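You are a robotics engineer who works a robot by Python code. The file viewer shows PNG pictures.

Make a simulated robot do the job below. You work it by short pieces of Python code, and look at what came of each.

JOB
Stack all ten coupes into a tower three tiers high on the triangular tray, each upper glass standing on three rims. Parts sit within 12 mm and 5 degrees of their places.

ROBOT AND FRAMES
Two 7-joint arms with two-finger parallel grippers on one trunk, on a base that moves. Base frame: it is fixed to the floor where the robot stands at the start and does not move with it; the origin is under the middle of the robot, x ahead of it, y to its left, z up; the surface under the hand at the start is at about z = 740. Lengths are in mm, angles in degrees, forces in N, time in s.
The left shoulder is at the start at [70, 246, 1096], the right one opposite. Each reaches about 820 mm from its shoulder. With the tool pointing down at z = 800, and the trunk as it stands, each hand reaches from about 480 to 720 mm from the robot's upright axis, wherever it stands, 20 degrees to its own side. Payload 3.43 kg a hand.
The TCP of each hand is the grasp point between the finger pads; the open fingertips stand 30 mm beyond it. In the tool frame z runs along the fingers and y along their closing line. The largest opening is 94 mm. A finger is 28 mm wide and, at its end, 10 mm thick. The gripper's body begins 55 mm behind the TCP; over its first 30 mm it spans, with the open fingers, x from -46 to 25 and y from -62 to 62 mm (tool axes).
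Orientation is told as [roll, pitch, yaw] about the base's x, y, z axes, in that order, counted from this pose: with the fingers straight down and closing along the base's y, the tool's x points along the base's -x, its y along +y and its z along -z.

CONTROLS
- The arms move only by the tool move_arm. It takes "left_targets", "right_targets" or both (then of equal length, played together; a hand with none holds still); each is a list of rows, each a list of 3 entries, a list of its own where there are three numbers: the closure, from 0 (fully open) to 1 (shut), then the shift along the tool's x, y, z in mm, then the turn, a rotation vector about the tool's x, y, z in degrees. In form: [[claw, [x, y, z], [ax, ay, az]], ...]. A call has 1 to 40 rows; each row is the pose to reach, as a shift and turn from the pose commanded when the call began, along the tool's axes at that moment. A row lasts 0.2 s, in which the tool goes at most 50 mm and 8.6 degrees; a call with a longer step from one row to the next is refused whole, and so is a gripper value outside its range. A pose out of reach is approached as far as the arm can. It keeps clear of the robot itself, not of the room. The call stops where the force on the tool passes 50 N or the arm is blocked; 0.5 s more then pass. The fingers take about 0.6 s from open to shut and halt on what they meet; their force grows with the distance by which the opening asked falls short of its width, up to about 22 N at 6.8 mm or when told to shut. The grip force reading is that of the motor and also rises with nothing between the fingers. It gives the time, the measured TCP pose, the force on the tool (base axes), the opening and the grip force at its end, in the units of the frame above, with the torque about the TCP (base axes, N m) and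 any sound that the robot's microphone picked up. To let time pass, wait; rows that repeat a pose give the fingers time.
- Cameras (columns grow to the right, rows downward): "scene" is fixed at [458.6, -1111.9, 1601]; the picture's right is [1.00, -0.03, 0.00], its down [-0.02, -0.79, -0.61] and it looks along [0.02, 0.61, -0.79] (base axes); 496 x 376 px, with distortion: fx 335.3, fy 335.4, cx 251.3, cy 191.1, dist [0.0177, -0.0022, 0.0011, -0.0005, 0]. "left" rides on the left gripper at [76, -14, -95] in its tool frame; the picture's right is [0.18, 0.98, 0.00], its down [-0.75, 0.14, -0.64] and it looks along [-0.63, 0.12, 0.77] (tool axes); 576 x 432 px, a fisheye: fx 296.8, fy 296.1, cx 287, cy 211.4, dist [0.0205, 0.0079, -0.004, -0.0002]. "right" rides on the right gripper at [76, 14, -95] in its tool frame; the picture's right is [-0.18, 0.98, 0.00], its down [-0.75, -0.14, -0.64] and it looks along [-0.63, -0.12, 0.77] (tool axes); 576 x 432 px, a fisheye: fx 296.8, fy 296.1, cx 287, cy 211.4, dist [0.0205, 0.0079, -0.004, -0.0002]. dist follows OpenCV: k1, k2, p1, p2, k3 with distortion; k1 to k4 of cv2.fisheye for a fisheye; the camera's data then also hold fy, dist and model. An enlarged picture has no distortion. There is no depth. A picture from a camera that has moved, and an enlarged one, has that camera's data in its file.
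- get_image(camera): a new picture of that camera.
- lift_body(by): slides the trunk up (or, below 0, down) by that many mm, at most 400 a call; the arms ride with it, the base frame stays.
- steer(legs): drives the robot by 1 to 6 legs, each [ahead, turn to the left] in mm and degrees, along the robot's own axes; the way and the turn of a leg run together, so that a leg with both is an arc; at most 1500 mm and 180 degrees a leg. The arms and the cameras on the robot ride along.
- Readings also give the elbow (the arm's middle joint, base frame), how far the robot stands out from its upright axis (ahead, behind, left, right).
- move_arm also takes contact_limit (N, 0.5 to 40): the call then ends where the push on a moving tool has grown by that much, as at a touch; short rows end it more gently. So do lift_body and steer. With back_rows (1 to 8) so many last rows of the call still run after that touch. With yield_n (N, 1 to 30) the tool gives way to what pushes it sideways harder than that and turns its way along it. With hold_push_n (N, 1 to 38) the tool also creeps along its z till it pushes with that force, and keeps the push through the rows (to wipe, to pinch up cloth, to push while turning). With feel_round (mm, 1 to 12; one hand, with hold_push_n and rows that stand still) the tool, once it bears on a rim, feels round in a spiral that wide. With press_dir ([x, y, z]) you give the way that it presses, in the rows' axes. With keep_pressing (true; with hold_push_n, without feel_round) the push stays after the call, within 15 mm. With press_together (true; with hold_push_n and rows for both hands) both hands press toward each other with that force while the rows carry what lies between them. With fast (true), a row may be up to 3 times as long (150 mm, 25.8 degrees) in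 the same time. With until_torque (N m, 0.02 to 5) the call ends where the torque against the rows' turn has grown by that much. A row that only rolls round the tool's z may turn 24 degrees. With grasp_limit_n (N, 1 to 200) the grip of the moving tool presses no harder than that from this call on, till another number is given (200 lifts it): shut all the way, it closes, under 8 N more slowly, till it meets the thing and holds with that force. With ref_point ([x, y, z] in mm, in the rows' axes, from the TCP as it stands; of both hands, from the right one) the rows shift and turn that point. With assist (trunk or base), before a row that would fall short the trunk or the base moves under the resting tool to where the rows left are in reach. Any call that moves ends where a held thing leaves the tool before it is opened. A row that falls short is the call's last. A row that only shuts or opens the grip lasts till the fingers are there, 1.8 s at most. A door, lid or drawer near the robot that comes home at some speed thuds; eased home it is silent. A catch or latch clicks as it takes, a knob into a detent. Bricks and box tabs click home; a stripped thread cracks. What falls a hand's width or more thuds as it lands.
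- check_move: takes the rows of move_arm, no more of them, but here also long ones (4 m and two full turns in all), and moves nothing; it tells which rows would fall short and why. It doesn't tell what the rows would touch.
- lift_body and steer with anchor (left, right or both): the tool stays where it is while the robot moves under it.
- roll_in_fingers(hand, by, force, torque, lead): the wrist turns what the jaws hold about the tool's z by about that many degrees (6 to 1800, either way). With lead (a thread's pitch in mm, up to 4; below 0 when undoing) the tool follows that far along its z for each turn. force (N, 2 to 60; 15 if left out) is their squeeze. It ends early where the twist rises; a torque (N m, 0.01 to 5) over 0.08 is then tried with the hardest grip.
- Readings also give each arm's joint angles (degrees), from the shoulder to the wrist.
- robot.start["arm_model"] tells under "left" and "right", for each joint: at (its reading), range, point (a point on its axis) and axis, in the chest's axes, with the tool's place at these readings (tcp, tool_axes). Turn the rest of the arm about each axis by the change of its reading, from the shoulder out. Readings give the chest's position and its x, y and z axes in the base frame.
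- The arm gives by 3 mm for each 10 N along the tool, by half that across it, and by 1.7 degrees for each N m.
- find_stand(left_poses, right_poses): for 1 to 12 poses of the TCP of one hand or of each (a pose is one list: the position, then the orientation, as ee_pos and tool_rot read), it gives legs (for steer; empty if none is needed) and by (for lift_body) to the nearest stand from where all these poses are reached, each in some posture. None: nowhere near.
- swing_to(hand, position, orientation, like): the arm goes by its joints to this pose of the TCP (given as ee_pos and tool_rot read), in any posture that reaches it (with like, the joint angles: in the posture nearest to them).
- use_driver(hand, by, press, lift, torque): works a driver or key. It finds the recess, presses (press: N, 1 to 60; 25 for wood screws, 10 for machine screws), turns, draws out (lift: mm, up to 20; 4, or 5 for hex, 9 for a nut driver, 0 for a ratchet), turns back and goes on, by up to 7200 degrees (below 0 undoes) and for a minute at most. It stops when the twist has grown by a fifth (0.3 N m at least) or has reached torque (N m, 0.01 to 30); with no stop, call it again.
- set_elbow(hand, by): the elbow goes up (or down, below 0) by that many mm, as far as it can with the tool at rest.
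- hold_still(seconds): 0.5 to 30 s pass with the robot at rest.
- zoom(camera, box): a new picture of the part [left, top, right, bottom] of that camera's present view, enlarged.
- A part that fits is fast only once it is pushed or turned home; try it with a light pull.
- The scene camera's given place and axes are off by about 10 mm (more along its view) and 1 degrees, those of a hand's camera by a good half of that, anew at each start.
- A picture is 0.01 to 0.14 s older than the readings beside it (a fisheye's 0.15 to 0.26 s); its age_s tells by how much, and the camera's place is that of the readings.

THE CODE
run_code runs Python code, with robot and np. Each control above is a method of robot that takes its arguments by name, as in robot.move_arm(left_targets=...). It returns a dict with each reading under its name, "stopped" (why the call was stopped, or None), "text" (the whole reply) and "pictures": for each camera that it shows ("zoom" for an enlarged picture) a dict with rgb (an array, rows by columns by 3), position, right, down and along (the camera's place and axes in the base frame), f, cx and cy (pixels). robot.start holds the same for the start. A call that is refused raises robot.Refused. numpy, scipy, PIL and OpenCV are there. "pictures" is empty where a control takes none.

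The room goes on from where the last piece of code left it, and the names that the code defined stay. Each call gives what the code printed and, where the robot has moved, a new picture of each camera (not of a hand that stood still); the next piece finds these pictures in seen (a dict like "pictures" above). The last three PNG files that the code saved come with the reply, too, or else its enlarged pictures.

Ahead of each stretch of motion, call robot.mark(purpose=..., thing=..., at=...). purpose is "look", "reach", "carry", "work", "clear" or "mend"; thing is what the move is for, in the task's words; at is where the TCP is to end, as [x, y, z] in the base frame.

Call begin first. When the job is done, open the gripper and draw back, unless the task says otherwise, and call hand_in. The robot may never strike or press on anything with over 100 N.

Request:
begin()

```text
The code runs in /workdir/runs/start0.
time_s: 0.0
left_ee_pos: [419.1, -61.1, 994.3]
left_tool_rot: [-0.1, 0.0, 0.0]
left_wrist_force: [-0.2, 0.0, -0.4]
left_ft_torque: [0.0, 0.0, 0.02]
left_finger_gap: 93.8
left_grip_force: 0.1
left_joint angles: [120.8, 7.7, 73.6, 93.1, 92.5, 93.5, -130.3]
left_elbow: [324.9, 255.2, 1240.5]
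right_ee_pos: [382.8, -449.7, 979.8]
right_tool_rot: [0.0, 0.0, 0.0]
right_wrist_force: [0.6, 0.2, -0.2]
right_ft_torque: [0.02, 0.0, -0.03]
right_finger_gap: 93.9
right_grip_force: 0.0
right_joint angles: [168.7, 10.1, -31.2, 116.6, 11.7, -56.7, -15.2]
right_elbow: [148.5, -311.9, 1369.5]
trunk travel left (down, up): [-676.0, 164.0]
robot x, y, heading: [-0.9, -1.7, -0.2]
stands out: [480.0, 272.0, 319.0, 512.0]
chest position: [1.2, 0.3, 1095.7]
chest axes: [[1.0, 0.0, -0.0001], [0.0, 1.0, 0.0002], [0.0001, -0.0002, 1.0]]
at 0 s; pictures: scene, right, left
```

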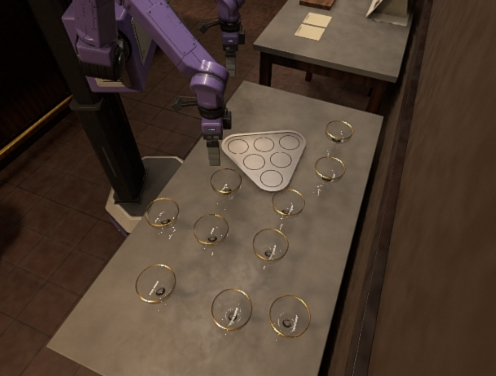

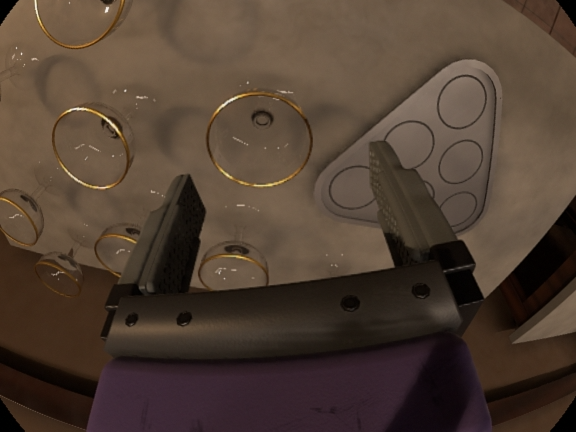

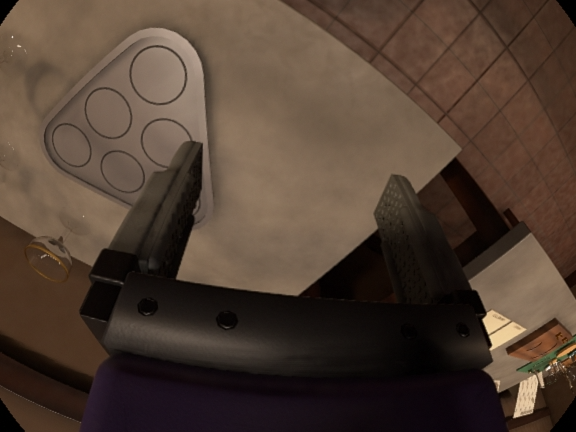

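```python
import json
print(robot.start.keys())
print(robot.start['text'] if 'text' in robot.start else '')
print(json.dumps(robot.start['arm_model'], default=lambda o: np.array(o).tolist()))
for k,p in robot.start['pictures'].items():
    print(k, {a:(b if a!='rgb' else b.shape) for a,b in p.items()})
print([m for m in dir(robot) if not m.startswith('_')])
z1=robot.zoom(camera='scene', box=[200,100,380,236])
z2=robot.zoom(camera='scene', box=[120,150,320,300])
z3=robot.zoom(camera='scene', box=[120,226,320,376])
for z in (z1,z2,z3):
    print(z['text']); print({a:(b if a!='rgb' else b.shape) for a,b in z['pictures']['zoom'].items()})
```

```text
dict_keys(['stopped', 'text', 'time_s', 'left_ee_pos', 'left_tool_rot', 'left_wrist_force', 'left_ft_torque', 'left_finger_gap', 'left_grip_force', 'left_joint angles', 'left_elbow', 'right_ee_pos', 'right_tool_rot', 'right_wrist_force', 'right_ft_torque', 'right_finger_gap', 'right_grip_force', 'right_joint angles', 'right_elbow', 'trunk travel left (down, up)', 'robot x, y, heading', 'stands out', 'chest position', 'chest axes', 'pictures', 'arm_model'])
time_s: 0.0
left_ee_pos: [419.1, -61.1, 994.3]
left_tool_rot: [-0.1, 0.0, 0.0]
left_wrist_force: [-0.2, 0.0, -0.4]
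left_ft_torque: [0.0, 0.0, 0.02]
left_finger_gap: 93.8
left_grip_force: 0.1
left_joint angles: [120.8, 7.7, 73.6, 93.1, 92.5, 93.5, -130.3]
left_elbow: [324.9, 255.2, 1240.5]
right_ee_pos: [382.8, -449.7, 979.8]
right_tool_rot: [0.0, 0.0, 0.0]
right_wrist_force: [0.6, 0.2, -0.2]
right_ft_torque: [0.02, 0.0, -0.03]
right_finger_gap: 93.9
right_grip_force: 0.0
right_joint angles: [168.7, 10.1, -31.2, 116.6, 11.7, -56.7, -15.2]
right_elbow: [148.5, -311.9, 1369.5]
trunk travel left (down, up): [-676.0, 164.0]
robot x, y, heading: [-0.9, -1.7, -0.2]
stands out: [480.0, 272.0, 319.0, 512.0]
chest position: [1.2, 0.3, 1095.7]
chest axes: [[1.0, 0.0, -0.0001], [0.0, 1.0, 0.0002], [0.0001, -0.0002, 1.0]]
{"left": {"at": [120.79, 7.72, 73.61, 93.09, 92.46, 93.54, -130.3], "range": [[-66.0, 170.0], [-23.0, 147.0], [-147.0, 147.0], [2.0, 144.0], [-164.0, 164.0], [-164.0, 164.0], [-172.0, 172.0]], "point": [[69.9, 177.2, 0.1], [69.9, 246.4, 0.0], [143.8, 258.1, 44.1], [323.9, 257.2, 141.7], [371.9, 157.3, 134.7], [419.4, -60.3, 88.4], [419.4, -60.3, 33.4]], "axis": [[0.0, -1.0, 0.0002], [-0.512, 0.0001, 0.859], [-0.8512, -0.1344, -0.5074], [0.4587, 0.2795, -0.8435], [-0.2089, 0.9566, 0.2034], [0.6598, 0.5606, 0.5004], [-0.0006, 0.0003, 1.0]], "slides": [false, false, false, false, false, false, false], "tcp": [419.5, -60.4, -101.6], "tool_axes": [[-1.0, -0.0005, -0.0006], [-0.0005, 1.0, -0.0003], [0.0006, -0.0003, -1.0]]}, "right": {"at": [168.68, 10.06, -31.22, 116.62, 11.67, -56.68, -15.19], "range": [[-66.0, 170.0], [-23.0, 147.0], [-147.0, 147.0], [2.0, 144.0], [-164.0, 164.0], [-164.0, 164.0], [-172.0, 172.0]], "point": [[69.9, -176.9, 0.1], [69.9, -246.1, 0.1], [86.6, -261.3, 84.0], [150.1, -311.8, 272.1], [235.4, -363.6, 223.4], [382.7, -449.6, 72.9], [382.7, -449.6, 17.9]],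 "axis": [[0.0, -1.0, 0.0002], [0.9806, 0.0, -0.1961], [0.1931, -0.1745, 0.9655], [0.5375, 0.8421, 0.0447], [0.6473, -0.3781, -0.6618], [-0.2267, -0.8358, -0.5], [0.0002, -0.0003, -1.0]], "slides": [false, false, false, false, false, false, false], "tcp": [382.7, -449.7, -117.1], "tool_axes": [[-1.0, 0.0, -0.0002], [0.0, 1.0, -0.0003], [0.0002, -0.0003, -1.0]]}}
scene {'position': array([  458.6, -1111.9,  1601. ]), 'right': array([ 0.9996, -0.027 ,  0.    ]), 'down': array([-0.0214, -0.794 , -0.6075]), 'along': array([ 0.0164,  0.6073, -0.7943]), 'f': 335.3, 'cx': 251.3, 'cy': 191.1, 'fy': 335.4, 'dist': array([ 0.0177, -0.0022,  0.0011, -0.0005,  0.    ]), 'model': 'radial', 'age_s': 0.099, 'rgb': (376, 496, 3)}
right {'position': array([ 306.1, -435.3, 1073.1]), 'right': array([ 1.828e-01,  9.831e-01, -1.000e-04]), 'down': array([ 0.7545, -0.1403,  0.6412]), 'along': array([ 0.6305, -0.1172, -0.7674]), 'f': 296.8, 'cx': 287.0, 'cy': 211.4, 'fy': 296.1, 'dist': array([ 0.0205,  0.0079, -0.004 , -0.0002]), 'model': 'fisheye', 'age_s': 0.224, 'rgb': (432, 576, 3)}
left {'position': array([ 344. ,  -74.2, 1089.3]), 'right': array([-0.1851,  0.9827, -0.0014]), 'down': array([0.7528, 0.1427, 0.6427]), 'along': array([ 0.6318,  0.1179, -0.7662]), 'f': 296.8, 'cx': 287.0, 'cy': 211.4, 'fy': 296.1, 'dist': array([ 0.0205,  0.0079, -0.004 , -0.0002]), 'model': 'fisheye', 'age_s': 0.21, 'rgb': (432, 576, 3)}
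['Refused', 'start']
2.76 times; it has an f, cx and cy of its own
{'position': array([  458.6, -1111.9,  1601. ]), 'right': array([ 0.9996, -0.027 ,  0.    ]), 'down': array([-0.0214, -0.794 , -0.6075]), 'along': array([ 0.0164,  0.6073, -0.7943]), 'f': 925.4, 'cx': 141.3, 'cy': 251.2, 'age_s': 0.099, 'rgb': (375, 496, 3)}
2.48 times; it has an f, cx and cy of its own
{'position': array([  458.6, -1111.9,  1601. ]), 'right': array([ 0.9996, -0.027 ,  0.    ]), 'down': array([-0.0214, -0.794 , -0.6075]), 'along': array([ 0.0164,  0.6073, -0.7943]), 'f': 833.1, 'cx': 325.2, 'cy': 103.7, 'age_s': 0.099, 'rgb': (375, 496, 3)}
2.49 times; it has an f, cx and cy of its own
{'position': array([  458.6, -1111.9,  1601. ]), 'right': array([ 0.9996, -0.027 ,  0.    ]), 'down': array([-0.0214, -0.794 , -0.6075]), 'along': array([ 0.0164,  0.6073, -0.7943]), 'f': 833.8, 'cx': 325.2, 'cy': -83.8, 'age_s': 0.099, 'rgb': (375, 496, 3)}
at 0 s; pictures: 002_zoom.png, 003_zoom.png, 004_zoom.png
```

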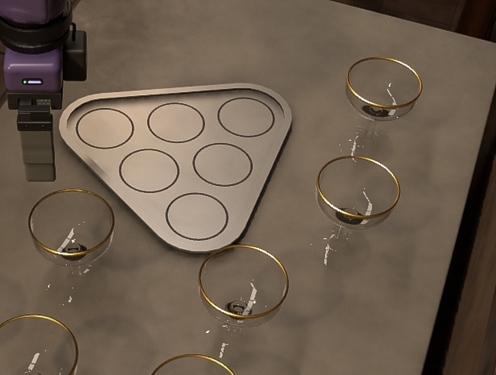

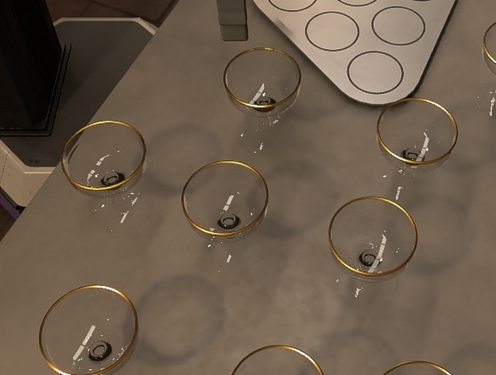

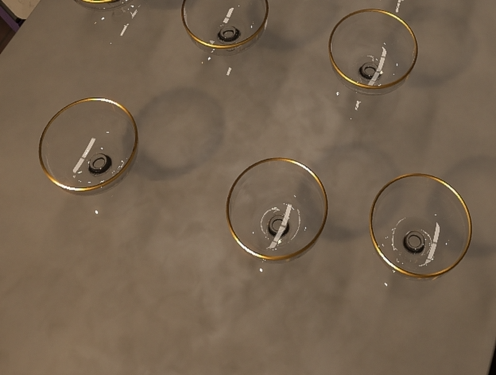

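```python
import os
print(os.getcwd(), os.listdir('.'))
za=robot.zoom(camera='left', box=[0,190,140,295])
zb=robot.zoom(camera='right', box=[0,160,170,310])
zc=robot.zoom(camera='right', box=[180,60,340,200])
for z in (za,zb,zc):
    print(z['text']); print({a:(b if a!='rgb' else b.shape) for a,b in z['pictures']['zoom'].items()})
```

```text
/workdir/runs/start0 ['now.json', '.link', '.new', '.mark', '.shown', 'printed.txt', 'pics']
2.14 times; it has an f, cx and cy of its own
{'position': array([ 344. ,  -74.2, 1089.3]), 'right': array([-0.1851,  0.9827, -0.0014]), 'down': array([0.7528, 0.1427, 0.6427]), 'along': array([ 0.6318,  0.1179, -0.7662]), 'f': 635.1, 'cx': 917.1, 'cy': 186.9, 'age_s': 0.21, 'rgb': (576, 576, 3)}
1.84 times; it has an f, cx and cy of its own
{'position': array([ 306.1, -435.3, 1073.1]), 'right': array([ 1.828e-01,  9.831e-01, -1.000e-04]), 'down': array([ 0.7545, -0.1403,  0.6412]), 'along': array([ 0.6305, -0.1172, -0.7674]), 'f': 547.2, 'cx': 802.9, 'cy': 218.7, 'age_s': 0.224, 'rgb': (576, 576, 3)}
3.19 times; it has an f, cx and cy of its own
{'position': array([ 306.1, -435.3, 1073.1]), 'right': array([ 1.828e-01,  9.831e-01, -1.000e-04]), 'down': array([ 0.7545, -0.1403,  0.6412]), 'along': array([ 0.6305, -0.1172, -0.7674]), 'f': 947.3, 'cx': 389.6, 'cy': 582.3, 'age_s': 0.224, 'rgb': (576, 576, 3)}
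at 0 s; pictures: 005_zoom.png, 006_zoom.png, 007_zoom.png
```

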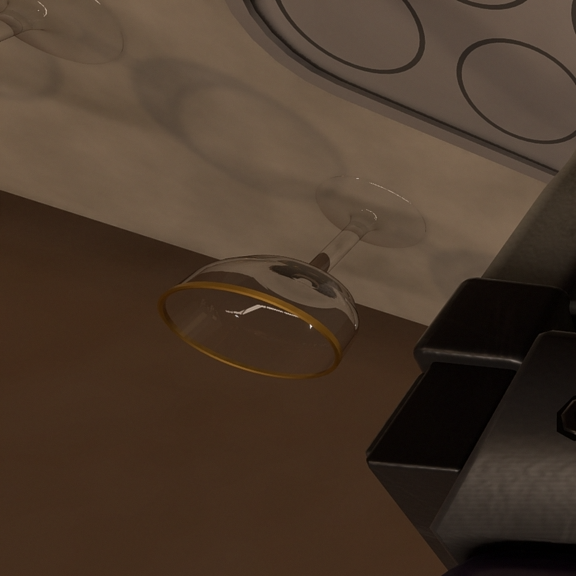

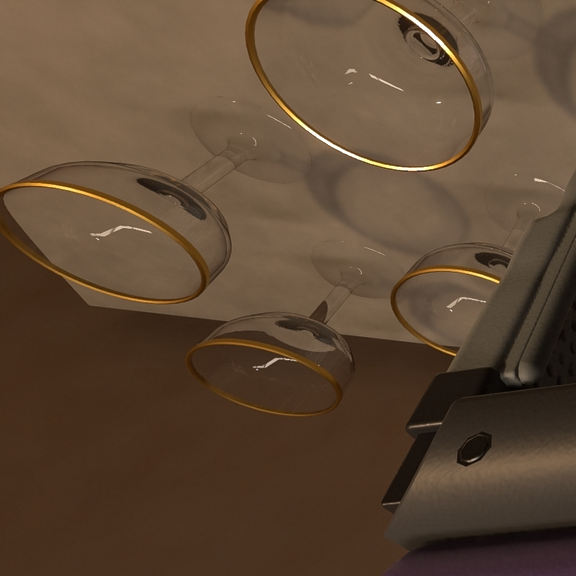

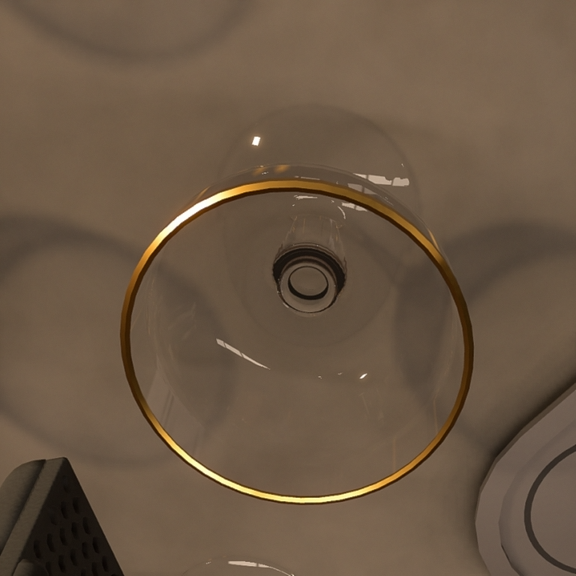

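```python
import cv2
from scipy.optimize import least_squares
from scipy.spatial.transform import Rotation as Rot
from scipy import ndimage as ndi
from PIL import Image
np.set_printoptions(precision=1, suppress=True, linewidth=160)
def camR(p):
    M=np.array([p['right'],p['down'],p['along']],float)
    u,s,vt=np.linalg.svd(M); return u@vt
def proj(p,X,R=None,C=None):
    R=camR(p) if R is None else R; C=np.array(p['position']) if C is None else C
    Xc=(np.atleast_2d(X)-C)@R.T
    f=p['f']; fy=p.get('fy',f); m=p.get('model')
    if m=='fisheye':
        r=np.hypot(Xc[:,0],Xc[:,1]); th=np.arctan2(r,Xc[:,2]); k=p['dist']
        td=th*(1+k[0]*th**2+k[1]*th**4+k[2]*th**6+k[3]*th**8)
        x=Xc[:,0]/np.maximum(r,1e-9)*td; y=Xc[:,1]/np.maximum(r,1e-9)*td
    else:
        x=Xc[:,0]/Xc[:,2]; y=Xc[:,1]/Xc[:,2]
        if m=='radial':
            k1,k2,p1,p2,k3=p['dist']; r2=x*x+y*y; g=1+k1*r2+k2*r2**2+k3*r2**3
            x,y=x*g+2*p1*x*y+p2*(r2+2*x*x), y*g+p1*(r2+2*y*y)+2*p2*x*y
    return np.c_[f*x+p['cx'],fy*y+p['cy']]
def rayc(p,uv):
    uv=np.atleast_2d(np.array(uv,float)); f=p['f']; fy=p.get('fy',f); m=p.get('model')
    x=(uv[:,0]-p['cx'])/f; y=(uv[:,1]-p['cy'])/fy
    if m=='fisheye':
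        td=np.hypot(x,y); th=td.copy(); k=p['dist']
        for i in range(20): th=td/(1+k[0]*th**2+k[1]*th**4+k[2]*th**6+k[3]*th**8)
        d=np.c_[x/np.maximum(td,1e-9)*np.sin(th),y/np.maximum(td,1e-9)*np.sin(th),np.cos(th)]
    else:
        if m=='radial':
            K=np.array([[f,0,p['cx']],[0,fy,p['cy']],[0,0,1]])
            u=cv2.undistortPoints(uv.reshape(-1,1,2),K,np.array(p['dist'])).reshape(-1,2); x,y=u[:,0],u[:,1]
        d=np.c_[x,y,np.ones_like(x)]; d/=np.linalg.norm(d,axis=1)[:,None]
    return d
def ray(p,uv,R=None): return rayc(p,uv)@(camR(p) if R is None else R)
def onz(p,uv,z,R=None,C=None):
    C=np.array(p['position']) if C is None else C
    d=ray(p,uv,R); t=(z-C[2])/d[:,2]; return C+d*t[:,None]
def tri(obs):
    A=np.zeros((3,3)); b=np.zeros(3)
    for p,uv in obs:
        d=ray(p,uv)[0]; M=np.eye(3)-np.outer(d,d); A+=M; b+=M@np.array(p['position'])
    X=np.linalg.solve(A,b)
    return X,[np.linalg.norm(np.cross(X-p['position'],ray(p,uv)[0])) for p,uv in obs]
P0=robot.start['pictures']; S,Rr,L=P0['scene'],P0['right'],P0['left']
print(tri([(S,(226,181)),(Rr,(260,139))]))
print(tri([(S,(211,228)),(Rr,(91,147))]))
print(tri([(S,(339,130)),(L,(47,264))]))
print(tri([(S,(238,146)),(L,(158,75)),(Rr,(462,101))]))
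print(tri([(S,(271,179)),(L,(72,145)),(Rr,(354,187))]))
sc_uv=[(339,130),(330,166),(289,201),(226,181),(163,211),(211,228),(271,243),(156,283),(231,309),(290,315)]
for uv in sc_uv: print(uv,onz(S,uv,850)[0])
for uv in [(243,81),(384,116),(47,347)]: print('table',onz(S,uv,740)[0])
print(onz(S,(322,375),740))
```

```text
(array([ 407.2, -482.6,  836.2]), [np.float64(7.529900418078454), np.float64(7.529900418078393)])
(array([ 372.1, -648. ,  841.3]), [np.float64(7.314863824922918), np.float64(7.314863824922892)])
(array([ 719.9, -371.7,  890.6]), [np.float64(32.639153058824604), np.float64(32.639153058824796)])
(array([ 444.5, -225.1,  722.2]), [np.float64(11.55166289900523), np.float64(8.372854653686291), np.float64(3.4480737548937257)])
(array([ 559.4, -383.9,  724.9]), [np.float64(15.691103603313332), np.float64(12.358567547782107), np.float64(4.023954881250737)])
(339, 130) [ 767.8 -293.7  850. ]
(330, 166) [ 711.8 -449.6  850. ]
(289, 201) [ 577.1 -574.8  850. ]
(226, 181) [ 402.1 -499.1  850. ]
(163, 211) [ 234.6 -598.6  850. ]
(211, 228) [ 366.2 -655.5  850. ]
(271, 243) [ 519.3 -703.5  850. ]
(156, 283) [ 245.5 -800.4  850. ]
(231, 309) [ 420.3 -865.3  850. ]
(290, 315) [ 549.8 -881.7  850. ]
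table [456.8 144.6 740. ]
table [1002.4  -99.7  740. ]
table [ -19.2 -904.1  740. ]
[[ 622.6 -982.2  740. ]]
at 0 s; pictures: none, as the robot has not moved
```

```python
def zoomat(cam,uv,half):
    W,H=(496,376) if cam=='scene' else (576,432)
    hw=half*(W/H if cam=='scene' else 1)
    b=[max(0,uv[0]-hw),max(0,uv[1]-half),min(W,uv[0]+hw),min(H,uv[1]+half)]
    p=robot.zoom(camera=cam,box=[int(round(v)) for v in b])['pictures']['zoom']; p['cam']=cam
    return p
def gold(rgb):
    a=rgb.astype(float)+4
    R_,G_,B_=a[...,0],a[...,1],a[...,2]
    return (R_-B_)/(R_+B_)
ZS=[zoomat('scene',uv,31) for uv in sc_uv]
tiles=[np.hstack([z['rgb'][:375,:496] for z in ZS[i:i+3]]) for i in (0,3,6)]
Image.fromarray(np.vstack(tiles)).save('a.png')
tiles=[np.hstack([gold(z['rgb'])[:375,:496] for z in ZS[i:i+3]]) for i in (0,3,6)]
Image.fromarray(np.clip(np.vstack(tiles)*400,0,255).astype(np.uint8)).save('b.png')
```

```text
at 0 s; pictures: a.png, b.png
```

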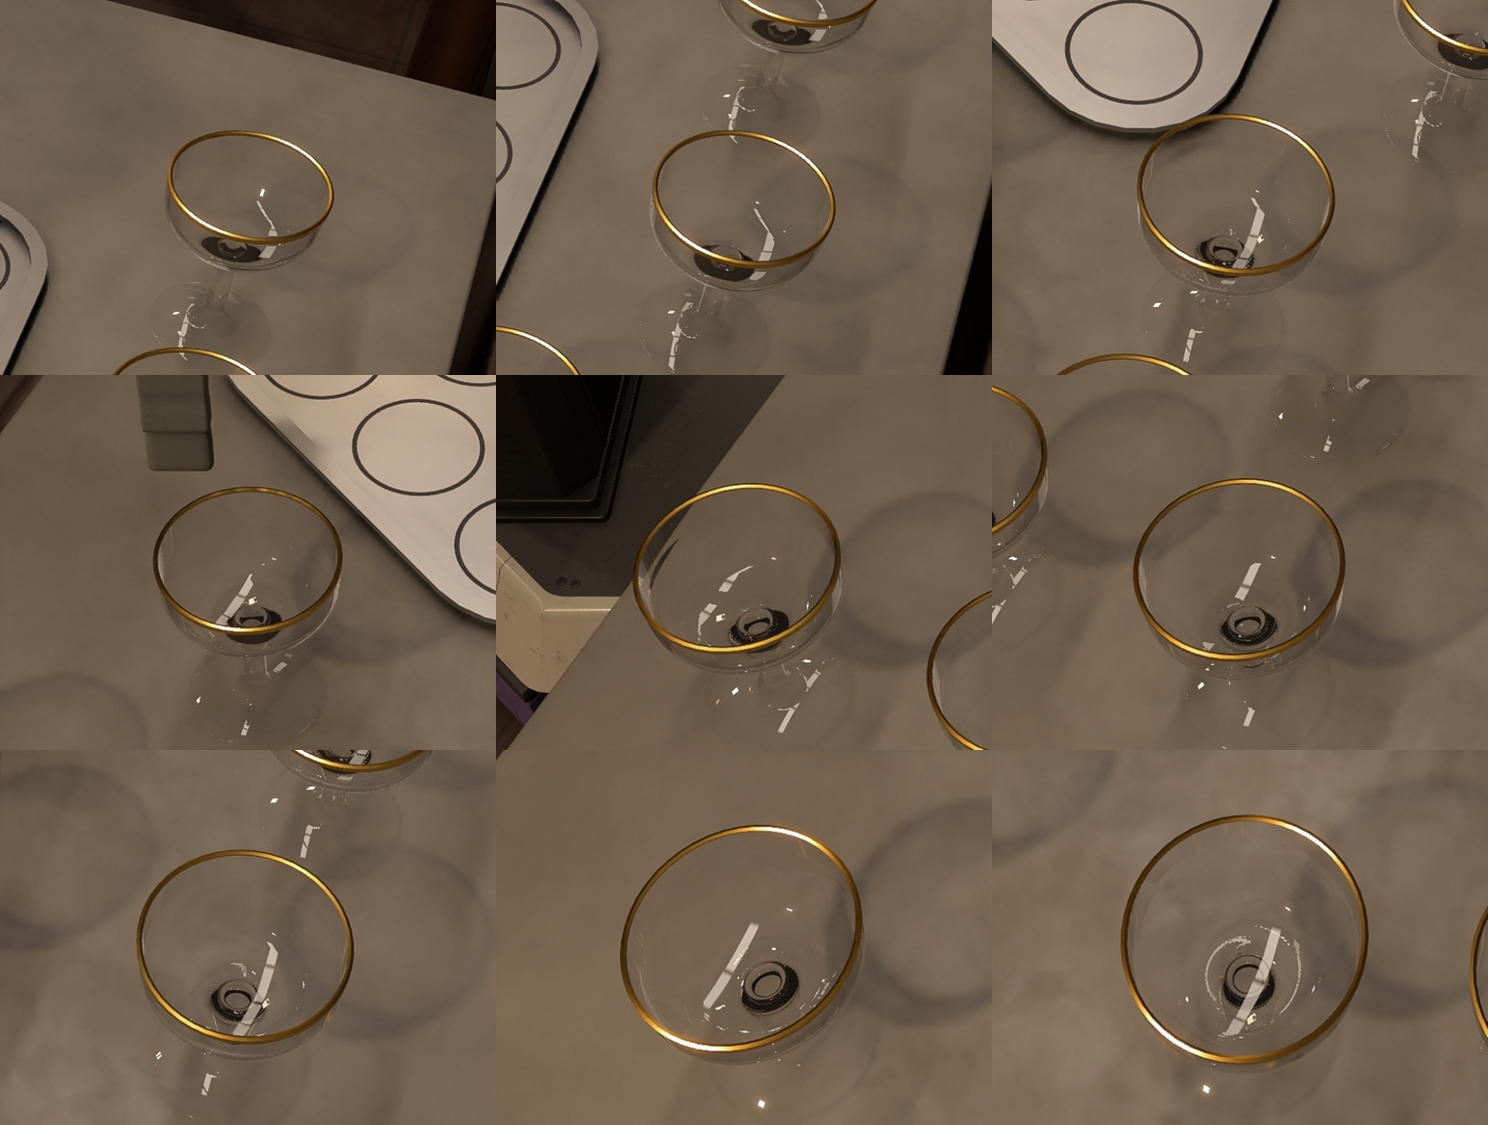

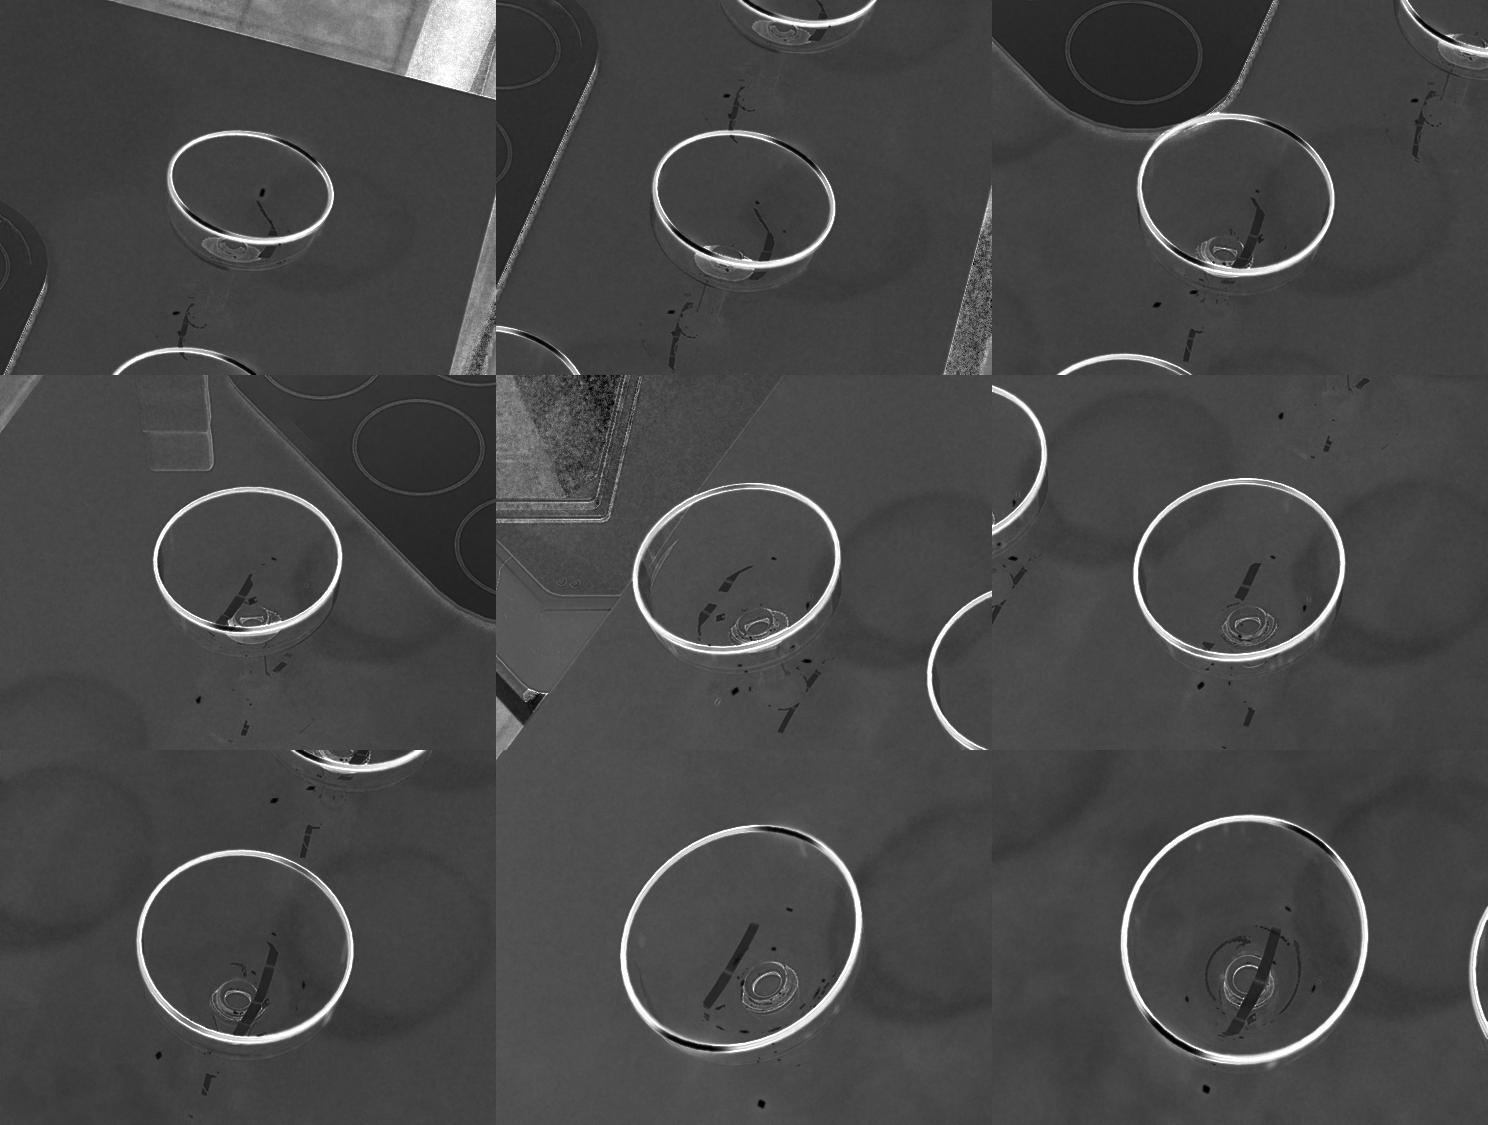

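```python
def circ(c,r,n=90,nrm=None):
    a=np.linspace(0,2*np.pi,n,endpoint=False)
    P=np.c_[r*np.cos(a),r*np.sin(a),0*a]
    if nrm is not None: P=Rot.from_rotvec([nrm[0],nrm[1],0]).apply(P)
    return np.array(c)+P
def feat(p,kind):
    if kind=='rim':
        g=gold(p['rgb']); f=np.clip((g-0.30)/0.2,0,1)*(p['rgb'][...,0]>45)
        w=np.clip((p['rgb'][...,0].astype(float)-215)/25,0,1)
        return np.maximum(f,w)
    else:
        a=p['rgb'].astype(float).mean(2); bg=ndi.grey_closing(a,size=(17,17))
        return np.clip((bg-a)/(bg+5)/0.35,0,1)
def curve_res(p,pts,c,r,R=None,C=None,nrm=None):
    q=proj(p,circ(c,r,240,nrm),R,C)
    d=((pts[:,None,:]-q[None])**2).sum(2); i=d.argmin(1)
    t=q[(i+1)%len(q)]-q[i-1]; t/=np.linalg.norm(t,axis=1)[:,None]
    e=pts-q[i]; return e[:,0]*t[:,1]-e[:,1]*t[:,0]
def trace(p,c,r,kind='rim',search=25,wmm=2.5,minpts=20,mask=None):
    F=feat(p,kind); H,W=F.shape; c=np.array(c,float)
    if mask is not None: F=F*mask
    q=proj(p,circ(c,r)); sc=np.linalg.norm(q-q.mean(0),axis=1).max()/r
    w=max(1.2,wmm*sc)
    Fs=ndi.gaussian_filter(F,max(w*0.5,1.2*sc))-ndi.gaussian_filter(F,max(w*1.8,4*sc))
    d=c-p['position']; dist=np.linalg.norm(d); d/=dist; u=np.cross(d,[0.1,0.2,1]); u/=np.linalg.norm(u); v=np.cross(d,u)
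    best=(-9,c)
    if search>0:
      for s in (-0.05,-0.025,0,0.025,0.05):
        for a in np.arange(-search,search+.1,2):
            for b in np.arange(-search,search+.1,2):
                cc=c+a*u+b*v+s*dist*d; q=np.round(proj(p,circ(cc,r,48))).astype(int)
                ok=(q[:,0]>=0)&(q[:,0]<W)&(q[:,1]>=0)&(q[:,1]<H)
                val=Fs[q[ok,1],q[ok,0]].sum()
                if val>best[0]: best=(val,cc)
    c=best[1]; nrm=np.zeros(2)
    for it,rad in enumerate((4.0,2.5,1.5)):
        q=proj(p,circ(c,r,120,nrm)); t=np.roll(q,-1,0)-np.roll(q,1,0); t/=np.linalg.norm(t,axis=1)[:,None]; n=np.c_[t[:,1],-t[:,0]]
        Lh=rad*sc+w*1.3+1; s=np.arange(-Lh,Lh,0.25); pts=[]
        for qi,ni in zip(q,n):
            xy=qi+s[:,None]*ni
            if xy.min()<1 or xy[:,0].max()>W-2 or xy[:,1].max()>H-2: continue
            pr=ndi.map_coordinates(F,[xy[:,1],xy[:,0]],order=1); ps=ndi.gaussian_filter1d(pr,w*1.0)
            k=ps.argmax()
            if ps[k]<0.4: continue
            lo=k; hi=k
            while lo>0 and ps[lo]>ps[k]*0.5: lo-=1
            while hi<len(s)-1 and ps[hi]>ps[k]*0.5: hi+=1
            if lo==0 or hi==len(s)-1 or (hi-lo)*0.25>2.0*w+1.5: continue
            pts.append(qi+ni*(s[lo]+s[hi])/2)
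        pts=np.array(pts)
        if len(pts)<minpts: return None
        c0=c.copy()
        o=least_squares(lambda x:np.r_[curve_res(p,pts,x[:3],r,nrm=x[3:]),(x[:3]-c0)/30,x[3:]/0.05],np.r_[c,nrm],loss='soft_l1',f_scale=0.5,x_scale=[1,1,1,.02,.02]); c=o.x[:3]; nrm=o.x[3:]
    res=curve_res(p,pts,c,r,nrm=nrm); ok=np.abs(res)<max(0.6,0.45*sc)
    return dict(p=p,pts=pts[ok],c=c,nrm=nrm,rms=res[ok].std(),sc=sc,n=ok.sum())
def draw(obs,name,cols=4,size=(372,282)):
    ims=[]
    for o in obs:
        im=o['p']['rgb'].copy()
        for x,y in o['pts']: cv2.circle(im,(int(round(x)),int(round(y))),1,(0,255,0),-1)
        ims.append(cv2.resize(im,size,interpolation=cv2.INTER_AREA))
    while len(ims)%cols: ims.append(np.zeros_like(ims[0]))
    Image.fromarray(np.vstack([np.hstack(ims[i:i+cols]) for i in range(0,len(ims),cols)])).save(name)
OBS=[]
G0=np.array([onz(S,uv,840)[0] for uv in sc_uv])
for i,z in enumerate(ZS):
    o=trace(z,G0[i],45,search=10); o.update(kind='rim',id=i,cam='scene'); OBS.append(o); print(i,o['c'],np.degrees(o['nrm']),o['n'],round(o['rms'],2))
ring_uv={'scene':[(238,146),(263,144),(289,142),(254,161),(280,159),(271,179)],
 'left':[(158,75),(167,143),None,(108,112),(122,171),(72,145)],
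 'right':[(462,101),(461,161),(457,208),(409,145),None,(354,187)]}
for cam,l in ring_uv.items():
    for j,uv in enumerate(l):
        if uv is None: continue
        z=zoomat(cam,uv,31 if cam=='scene' else 48)
        o=trace(z,onz(P0[cam],uv,742)[0],36,'ring',search=8,wmm=2)
        if o is None: print(cam,j,None); continue
        o.update(kind='ring',id=j,cam=cam); OBS.append(o); print(cam,j,o['c'],np.degrees(o['nrm']),o['n'],round(o['rms'],2))
draw(OBS[10:],'a.png')
```

```text
0 [ 781.1 -260.3  820.8] [-0.4  0.9] 120 0.27
1 [ 718.7 -433.4  824.7] [-0.2  0.9] 116 0.28
2 [ 577.9 -561.9  828.8] [-0.2  1. ] 120 0.31
3 [ 400.5 -482.1  832.9] [-0.4  1. ] 113 0.29
4 [ 228.1 -591.6  837.4] [-0.5  1.3] 119 0.31
5 [ 364.2 -648.7  835.7] [-0.5  1.3] 120 0.18
6 [ 519.1 -696.5  832.4] [-0.3  1. ] 120 0.24
7 [ 241.4 -794.2  838.8] [-0.5  1.5] 120 0.27
8 [ 421.2 -859.4  836.4] [-0.2  1.3] 120 0.18
9 [ 550.5 -877.7  836. ] [-0.9  0.9] 120 0.26
scene 0 [ 434.6 -264.8  754.9] [-0.8  1.2] 120 0.09
scene 1 [ 526.3 -254.3  752. ] [-0.8  1.2] 120 0.09
scene 2 [ 618.  -245.1  750.7] [-0.8  1.2] 120 0.08
scene 3 [ 489.  -339.1  754.5] [-0.8  1.2] 120 0.08
scene 4 [ 580.7 -329.2  752.5] [-0.8  1.1] 120 0.08
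scene 5 [ 543.2 -414.   754.7] [-0.8  1.1] 120 0.08
left 0 [ 443.7 -209.6  756.5] [ 0.1 -0. ] 120 0.1
left 1 [ 539.5 -202.4  748.1] [-1.3 -1.6] 84 0.62
left 3 [ 499.1 -283.8  756. ] [ 0.1 -0. ] 120 0.08
left 4 [ 590.6 -272.5  756.4] [ 0.2 -0. ] 120 0.08
left 5 [ 554.5 -357.6  755.9] [ 0.1 -0. ] 120 0.09
right 0 [ 441.6 -237.2  745.3] [-0.8  0.6] 120 0.09
right 1 [ 533.1 -226.5  744.5] [-0.8  0.6] 120 0.09
right 2 [ 624.9 -215.6  743.1] [-0.8  0.6] 86 0.08
right 3 [ 496.6 -311.3  746. ] [-1.   0.6] 78 0.24
right 5 [ 552.4 -385.1  745.8] [-0.9  0.3] 88 0.15
at 0 s; pictures: a.png
```

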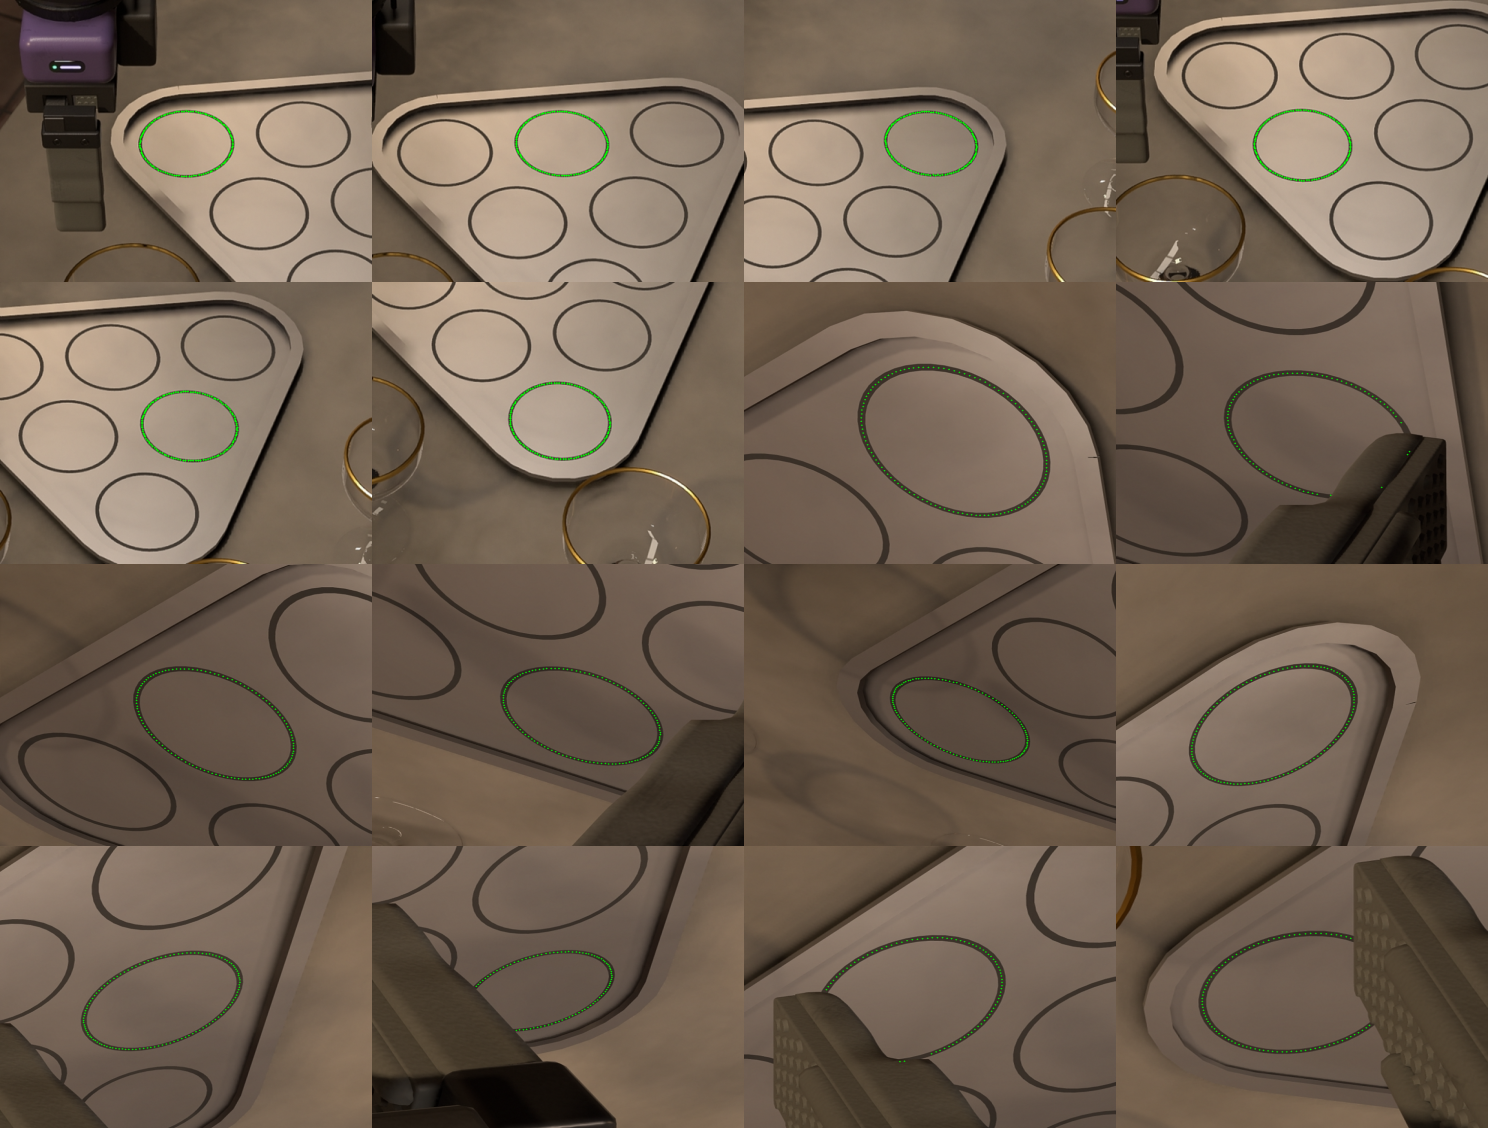

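```python
OBS=[o for o in OBS if not (o['cam']=='left' and o['id']==1 and o['kind']=='ring')]
hand_uv={'right':{3:((260,139),70),5:((91,147),60),4:((80,15),60),2:((233,275),50),6:((118,255),45),8:((14,216),45),9:((58,280),40)},'left':{1:((47,264),40)}}
new=[]
for cam,d in hand_uv.items():
    for i,(uv,h) in d.items():
        z=zoomat(cam,uv,h)
        g=onz(P0[cam],uv if i!=4 else (80,5),825)[0]
        o=trace(z,g,46,search=14)
        if o is None: print(cam,i,None); continue
        o.update(kind='rim',id=i,cam=cam); new.append(o); print(cam,i,o['c'],np.degrees(o['nrm']),o['n'],round(o['rms'],2))
draw(new,'a.png',size=(372,372))
```

```text
right 3 [ 417.7 -481.1  838.5] [-0.9  0.6] 120 0.32
right 5 [ 382.4 -652.   840.8] [-1.   0.6] 117 0.42
right 4 [ 242.6 -596.1  840.4] [-1.5  0.4] 84 0.28
right 2 [ 600.6 -562.1  836.8] [-1.  0.] 81 0.45
right 6 [ 538.7 -695.8  842.9] [-0.8  0.5] 61 0.51
right 8 [ 443.7 -868.2  842.4] [-1.1  0.4] 81 0.47
right 9 [ 577.5 -886.6  840.5] [-1.2  0.2] 86 0.39
left 1 [ 742.6 -423.6  843.7] [-0.2 -0.3] 108 0.39
at 0 s; pictures: a.png
```

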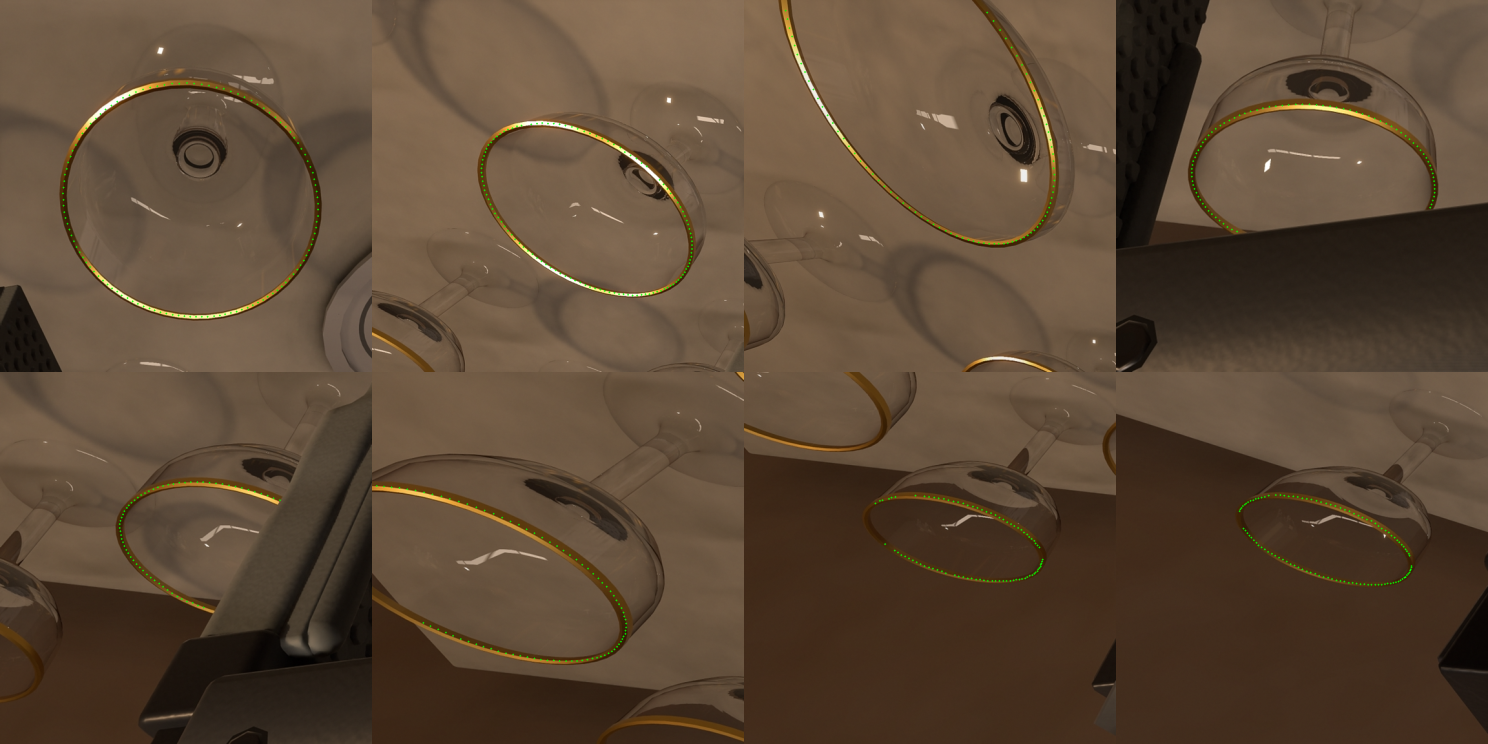

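```python
OBS+=new
CAMS=['scene','right','left']
def corr(p,e):
    R=camR(p); return Rot.from_rotvec(np.radians(e[3:6])).as_matrix()@R, np.array(p['position'])+R.T@e[:3]
def rings(t):
    cx,cy,a,s=t[:4]; a=np.radians(a); h=s*np.sqrt(3)/2
    Q=np.array([[-s,2*h/3],[0,2*h/3],[s,2*h/3],[-s/2,-h/3],[s/2,-h/3],[0,-4*h/3]])
    return Q@np.array([[np.cos(a),np.sin(a)],[-np.sin(a),np.cos(a)]])+[cx,cy]
def unpack(x): return dict(E={c:x[6*i:6*i+6] for i,c in enumerate(CAMS)},G=x[18:38].reshape(10,2),zr=x[38],rr=x[39],T=x[40:44],zt=x[44],rt=x[45])
def resid(x):
    u=unpack(x); out=[]
    for o in OBS:
        R,C=corr(o['p'],u['E'][o['cam']])
        if o['kind']=='rim': c=np.r_[u['G'][o['id']],u['zr']]; r=u['rr']; s=0.35*o['sc']+0.4
        else: c=np.r_[rings(u['T'])[o['id']],u['zt']]; r=u['rt']; s=0.4
        out.append(curve_res(o['p'],o['pts'][::4],c,r,R,C)/s)
    for c,(a,b) in zip(CAMS,((10,1),(5,.6),(5,.6))): out.append(u['E'][c]/np.array([a,a,a*1.5,b,b,b]))
    return np.concatenate(out)
x0=np.r_[np.zeros(18),np.array([o['c'][:2] for o in OBS[:10]]).ravel(),830,46,540,-285,6.5,94,742,37]
sol=least_squares(resid,x0,loss='soft_l1',x_scale='jac'); U=unpack(sol.x)
sd=unpack(np.sqrt(np.diag(np.linalg.inv(sol.jac.T@sol.jac))))
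np.set_printoptions(precision=2)
print(sol.cost,len(sol.fun))
for k in U: print(k,U[k],'\n  sd',sd[k] if k!='G' else sd[k].mean(0))
print(rings(U['T']))
```

```text
51.144335066234305 928
E {'scene': array([  5.08,  -1.58, -11.41,  -0.83,  -0.62,   1.13]), 'right': array([ 3.29, -0.48, -4.87,  0.42, -0.61, -0.67]), 'left': array([-3.01, -1.97,  3.  , -0.01,  0.26, -0.08])} 
  sd {'scene': array([ 7.28,  6.36, 14.07,  0.03,  0.26,  0.33]), 'right': array([4.62, 3.66, 5.67, 0.02, 0.27, 0.32]), 'left': array([5.49, 3.96, 5.93, 0.03, 0.27, 0.32])}
G [[ 796.06 -247.84]
 [ 734.97 -422.2 ]
 [ 594.42 -553.27]
 [ 415.52 -473.54]
 [ 242.89 -585.73]
 [ 380.25 -641.71]
 [ 536.56 -688.71]
 [ 258.37 -789.9 ]
 [ 439.59 -853.48]
 [ 569.96 -870.16]] 
  sd [5.99 6.67]
zr 845.6080351850479 
  sd 6.064156313782568
rr 45.35457492285657 
  sd 0.6621903116470897
T [ 550.88 -264.14    6.61   96.46] 
  sd [5.54 4.58 0.41 1.41]
zt 738.3739558716842 
  sd 7.069535842085566
rt 37.62279269623873 
  sd 0.5487304166459988
[[ 448.65 -219.91]
 [ 544.47 -208.82]
 [ 640.29 -197.72]
 [ 506.17 -297.35]
 [ 601.99 -286.25]
 [ 563.69 -374.78]]
at 0 s; pictures: none, as the robot has not moved
```

```python
zg1=robot.zoom(camera='scene', box=[130,50,290,172])['pictures']['zoom']
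zg2=robot.zoom(camera='scene', box=[170,0,280,84])['pictures']['zoom']
zg3=robot.zoom(camera='scene', box=[160,85,270,170])['pictures']['zoom']
def Rtool(rot): return Rot.from_euler('xyz',rot,degrees=True).as_matrix()@np.diag([-1.,1,-1])
def overlay(p,polys,e=None,scale=2,col=(0,255,0),gain=1.0):
    im=cv2.resize(np.clip(p['rgb']*gain,0,255).astype(np.uint8),None,fx=scale,fy=scale,interpolation=cv2.INTER_CUBIC)
    R,C=corr(p,np.zeros(6) if e is None else e)
    for P in polys:
        q=(proj(p,P,R,C)+0.5)*scale-0.5
        if np.abs(q).max()>1e5: continue
        if len(q)==1: cv2.circle(im,tuple(int(round(v)) for v in q[0]),3,(255,0,0),-1)
        else: cv2.polylines(im,[np.round(q*16).astype(np.int32)],True,col,1,cv2.LINE_AA,4)
    return im
st=robot.start
def toolpolys(h,st):
    T=np.array(st[h+'_ee_pos']); R=Rtool(st[h+'_tool_rot'])
    ps=[np.array([[x,y,z] for x,y in ((-46,-62),(25,-62),(25,62),(-46,62))]) for z in (-55,-85)]
    ps+=[np.array([[x,y*s,30] for x,y in ((-14,47),(14,47),(14,57),(-14,57))]) for s in (-1,1)]
    ps+=[np.array([[76,14 if h=='right' else -14,-95]]),np.array([[0,0,-190]]),np.array([[0,0,0]])]
    ps+=[circ([0,0,-135],45),circ([0,0,-190],50)]
    return [T+P@R.T for P in ps]
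Image.fromarray(overlay(zg1,toolpolys('right',st),U['E']['scene'],gain=1.8)).save('a.png')
Image.fromarray(overlay(zg2,toolpolys('left',st),U['E']['scene'],gain=2.2)).save('b.png')
Image.fromarray(overlay(zg3,toolpolys('right',st)[2:7],U['E']['scene'],gain=1.8)).save('c.png')
```

```text
at 0 s; pictures: a.png, b.png, c.png
```

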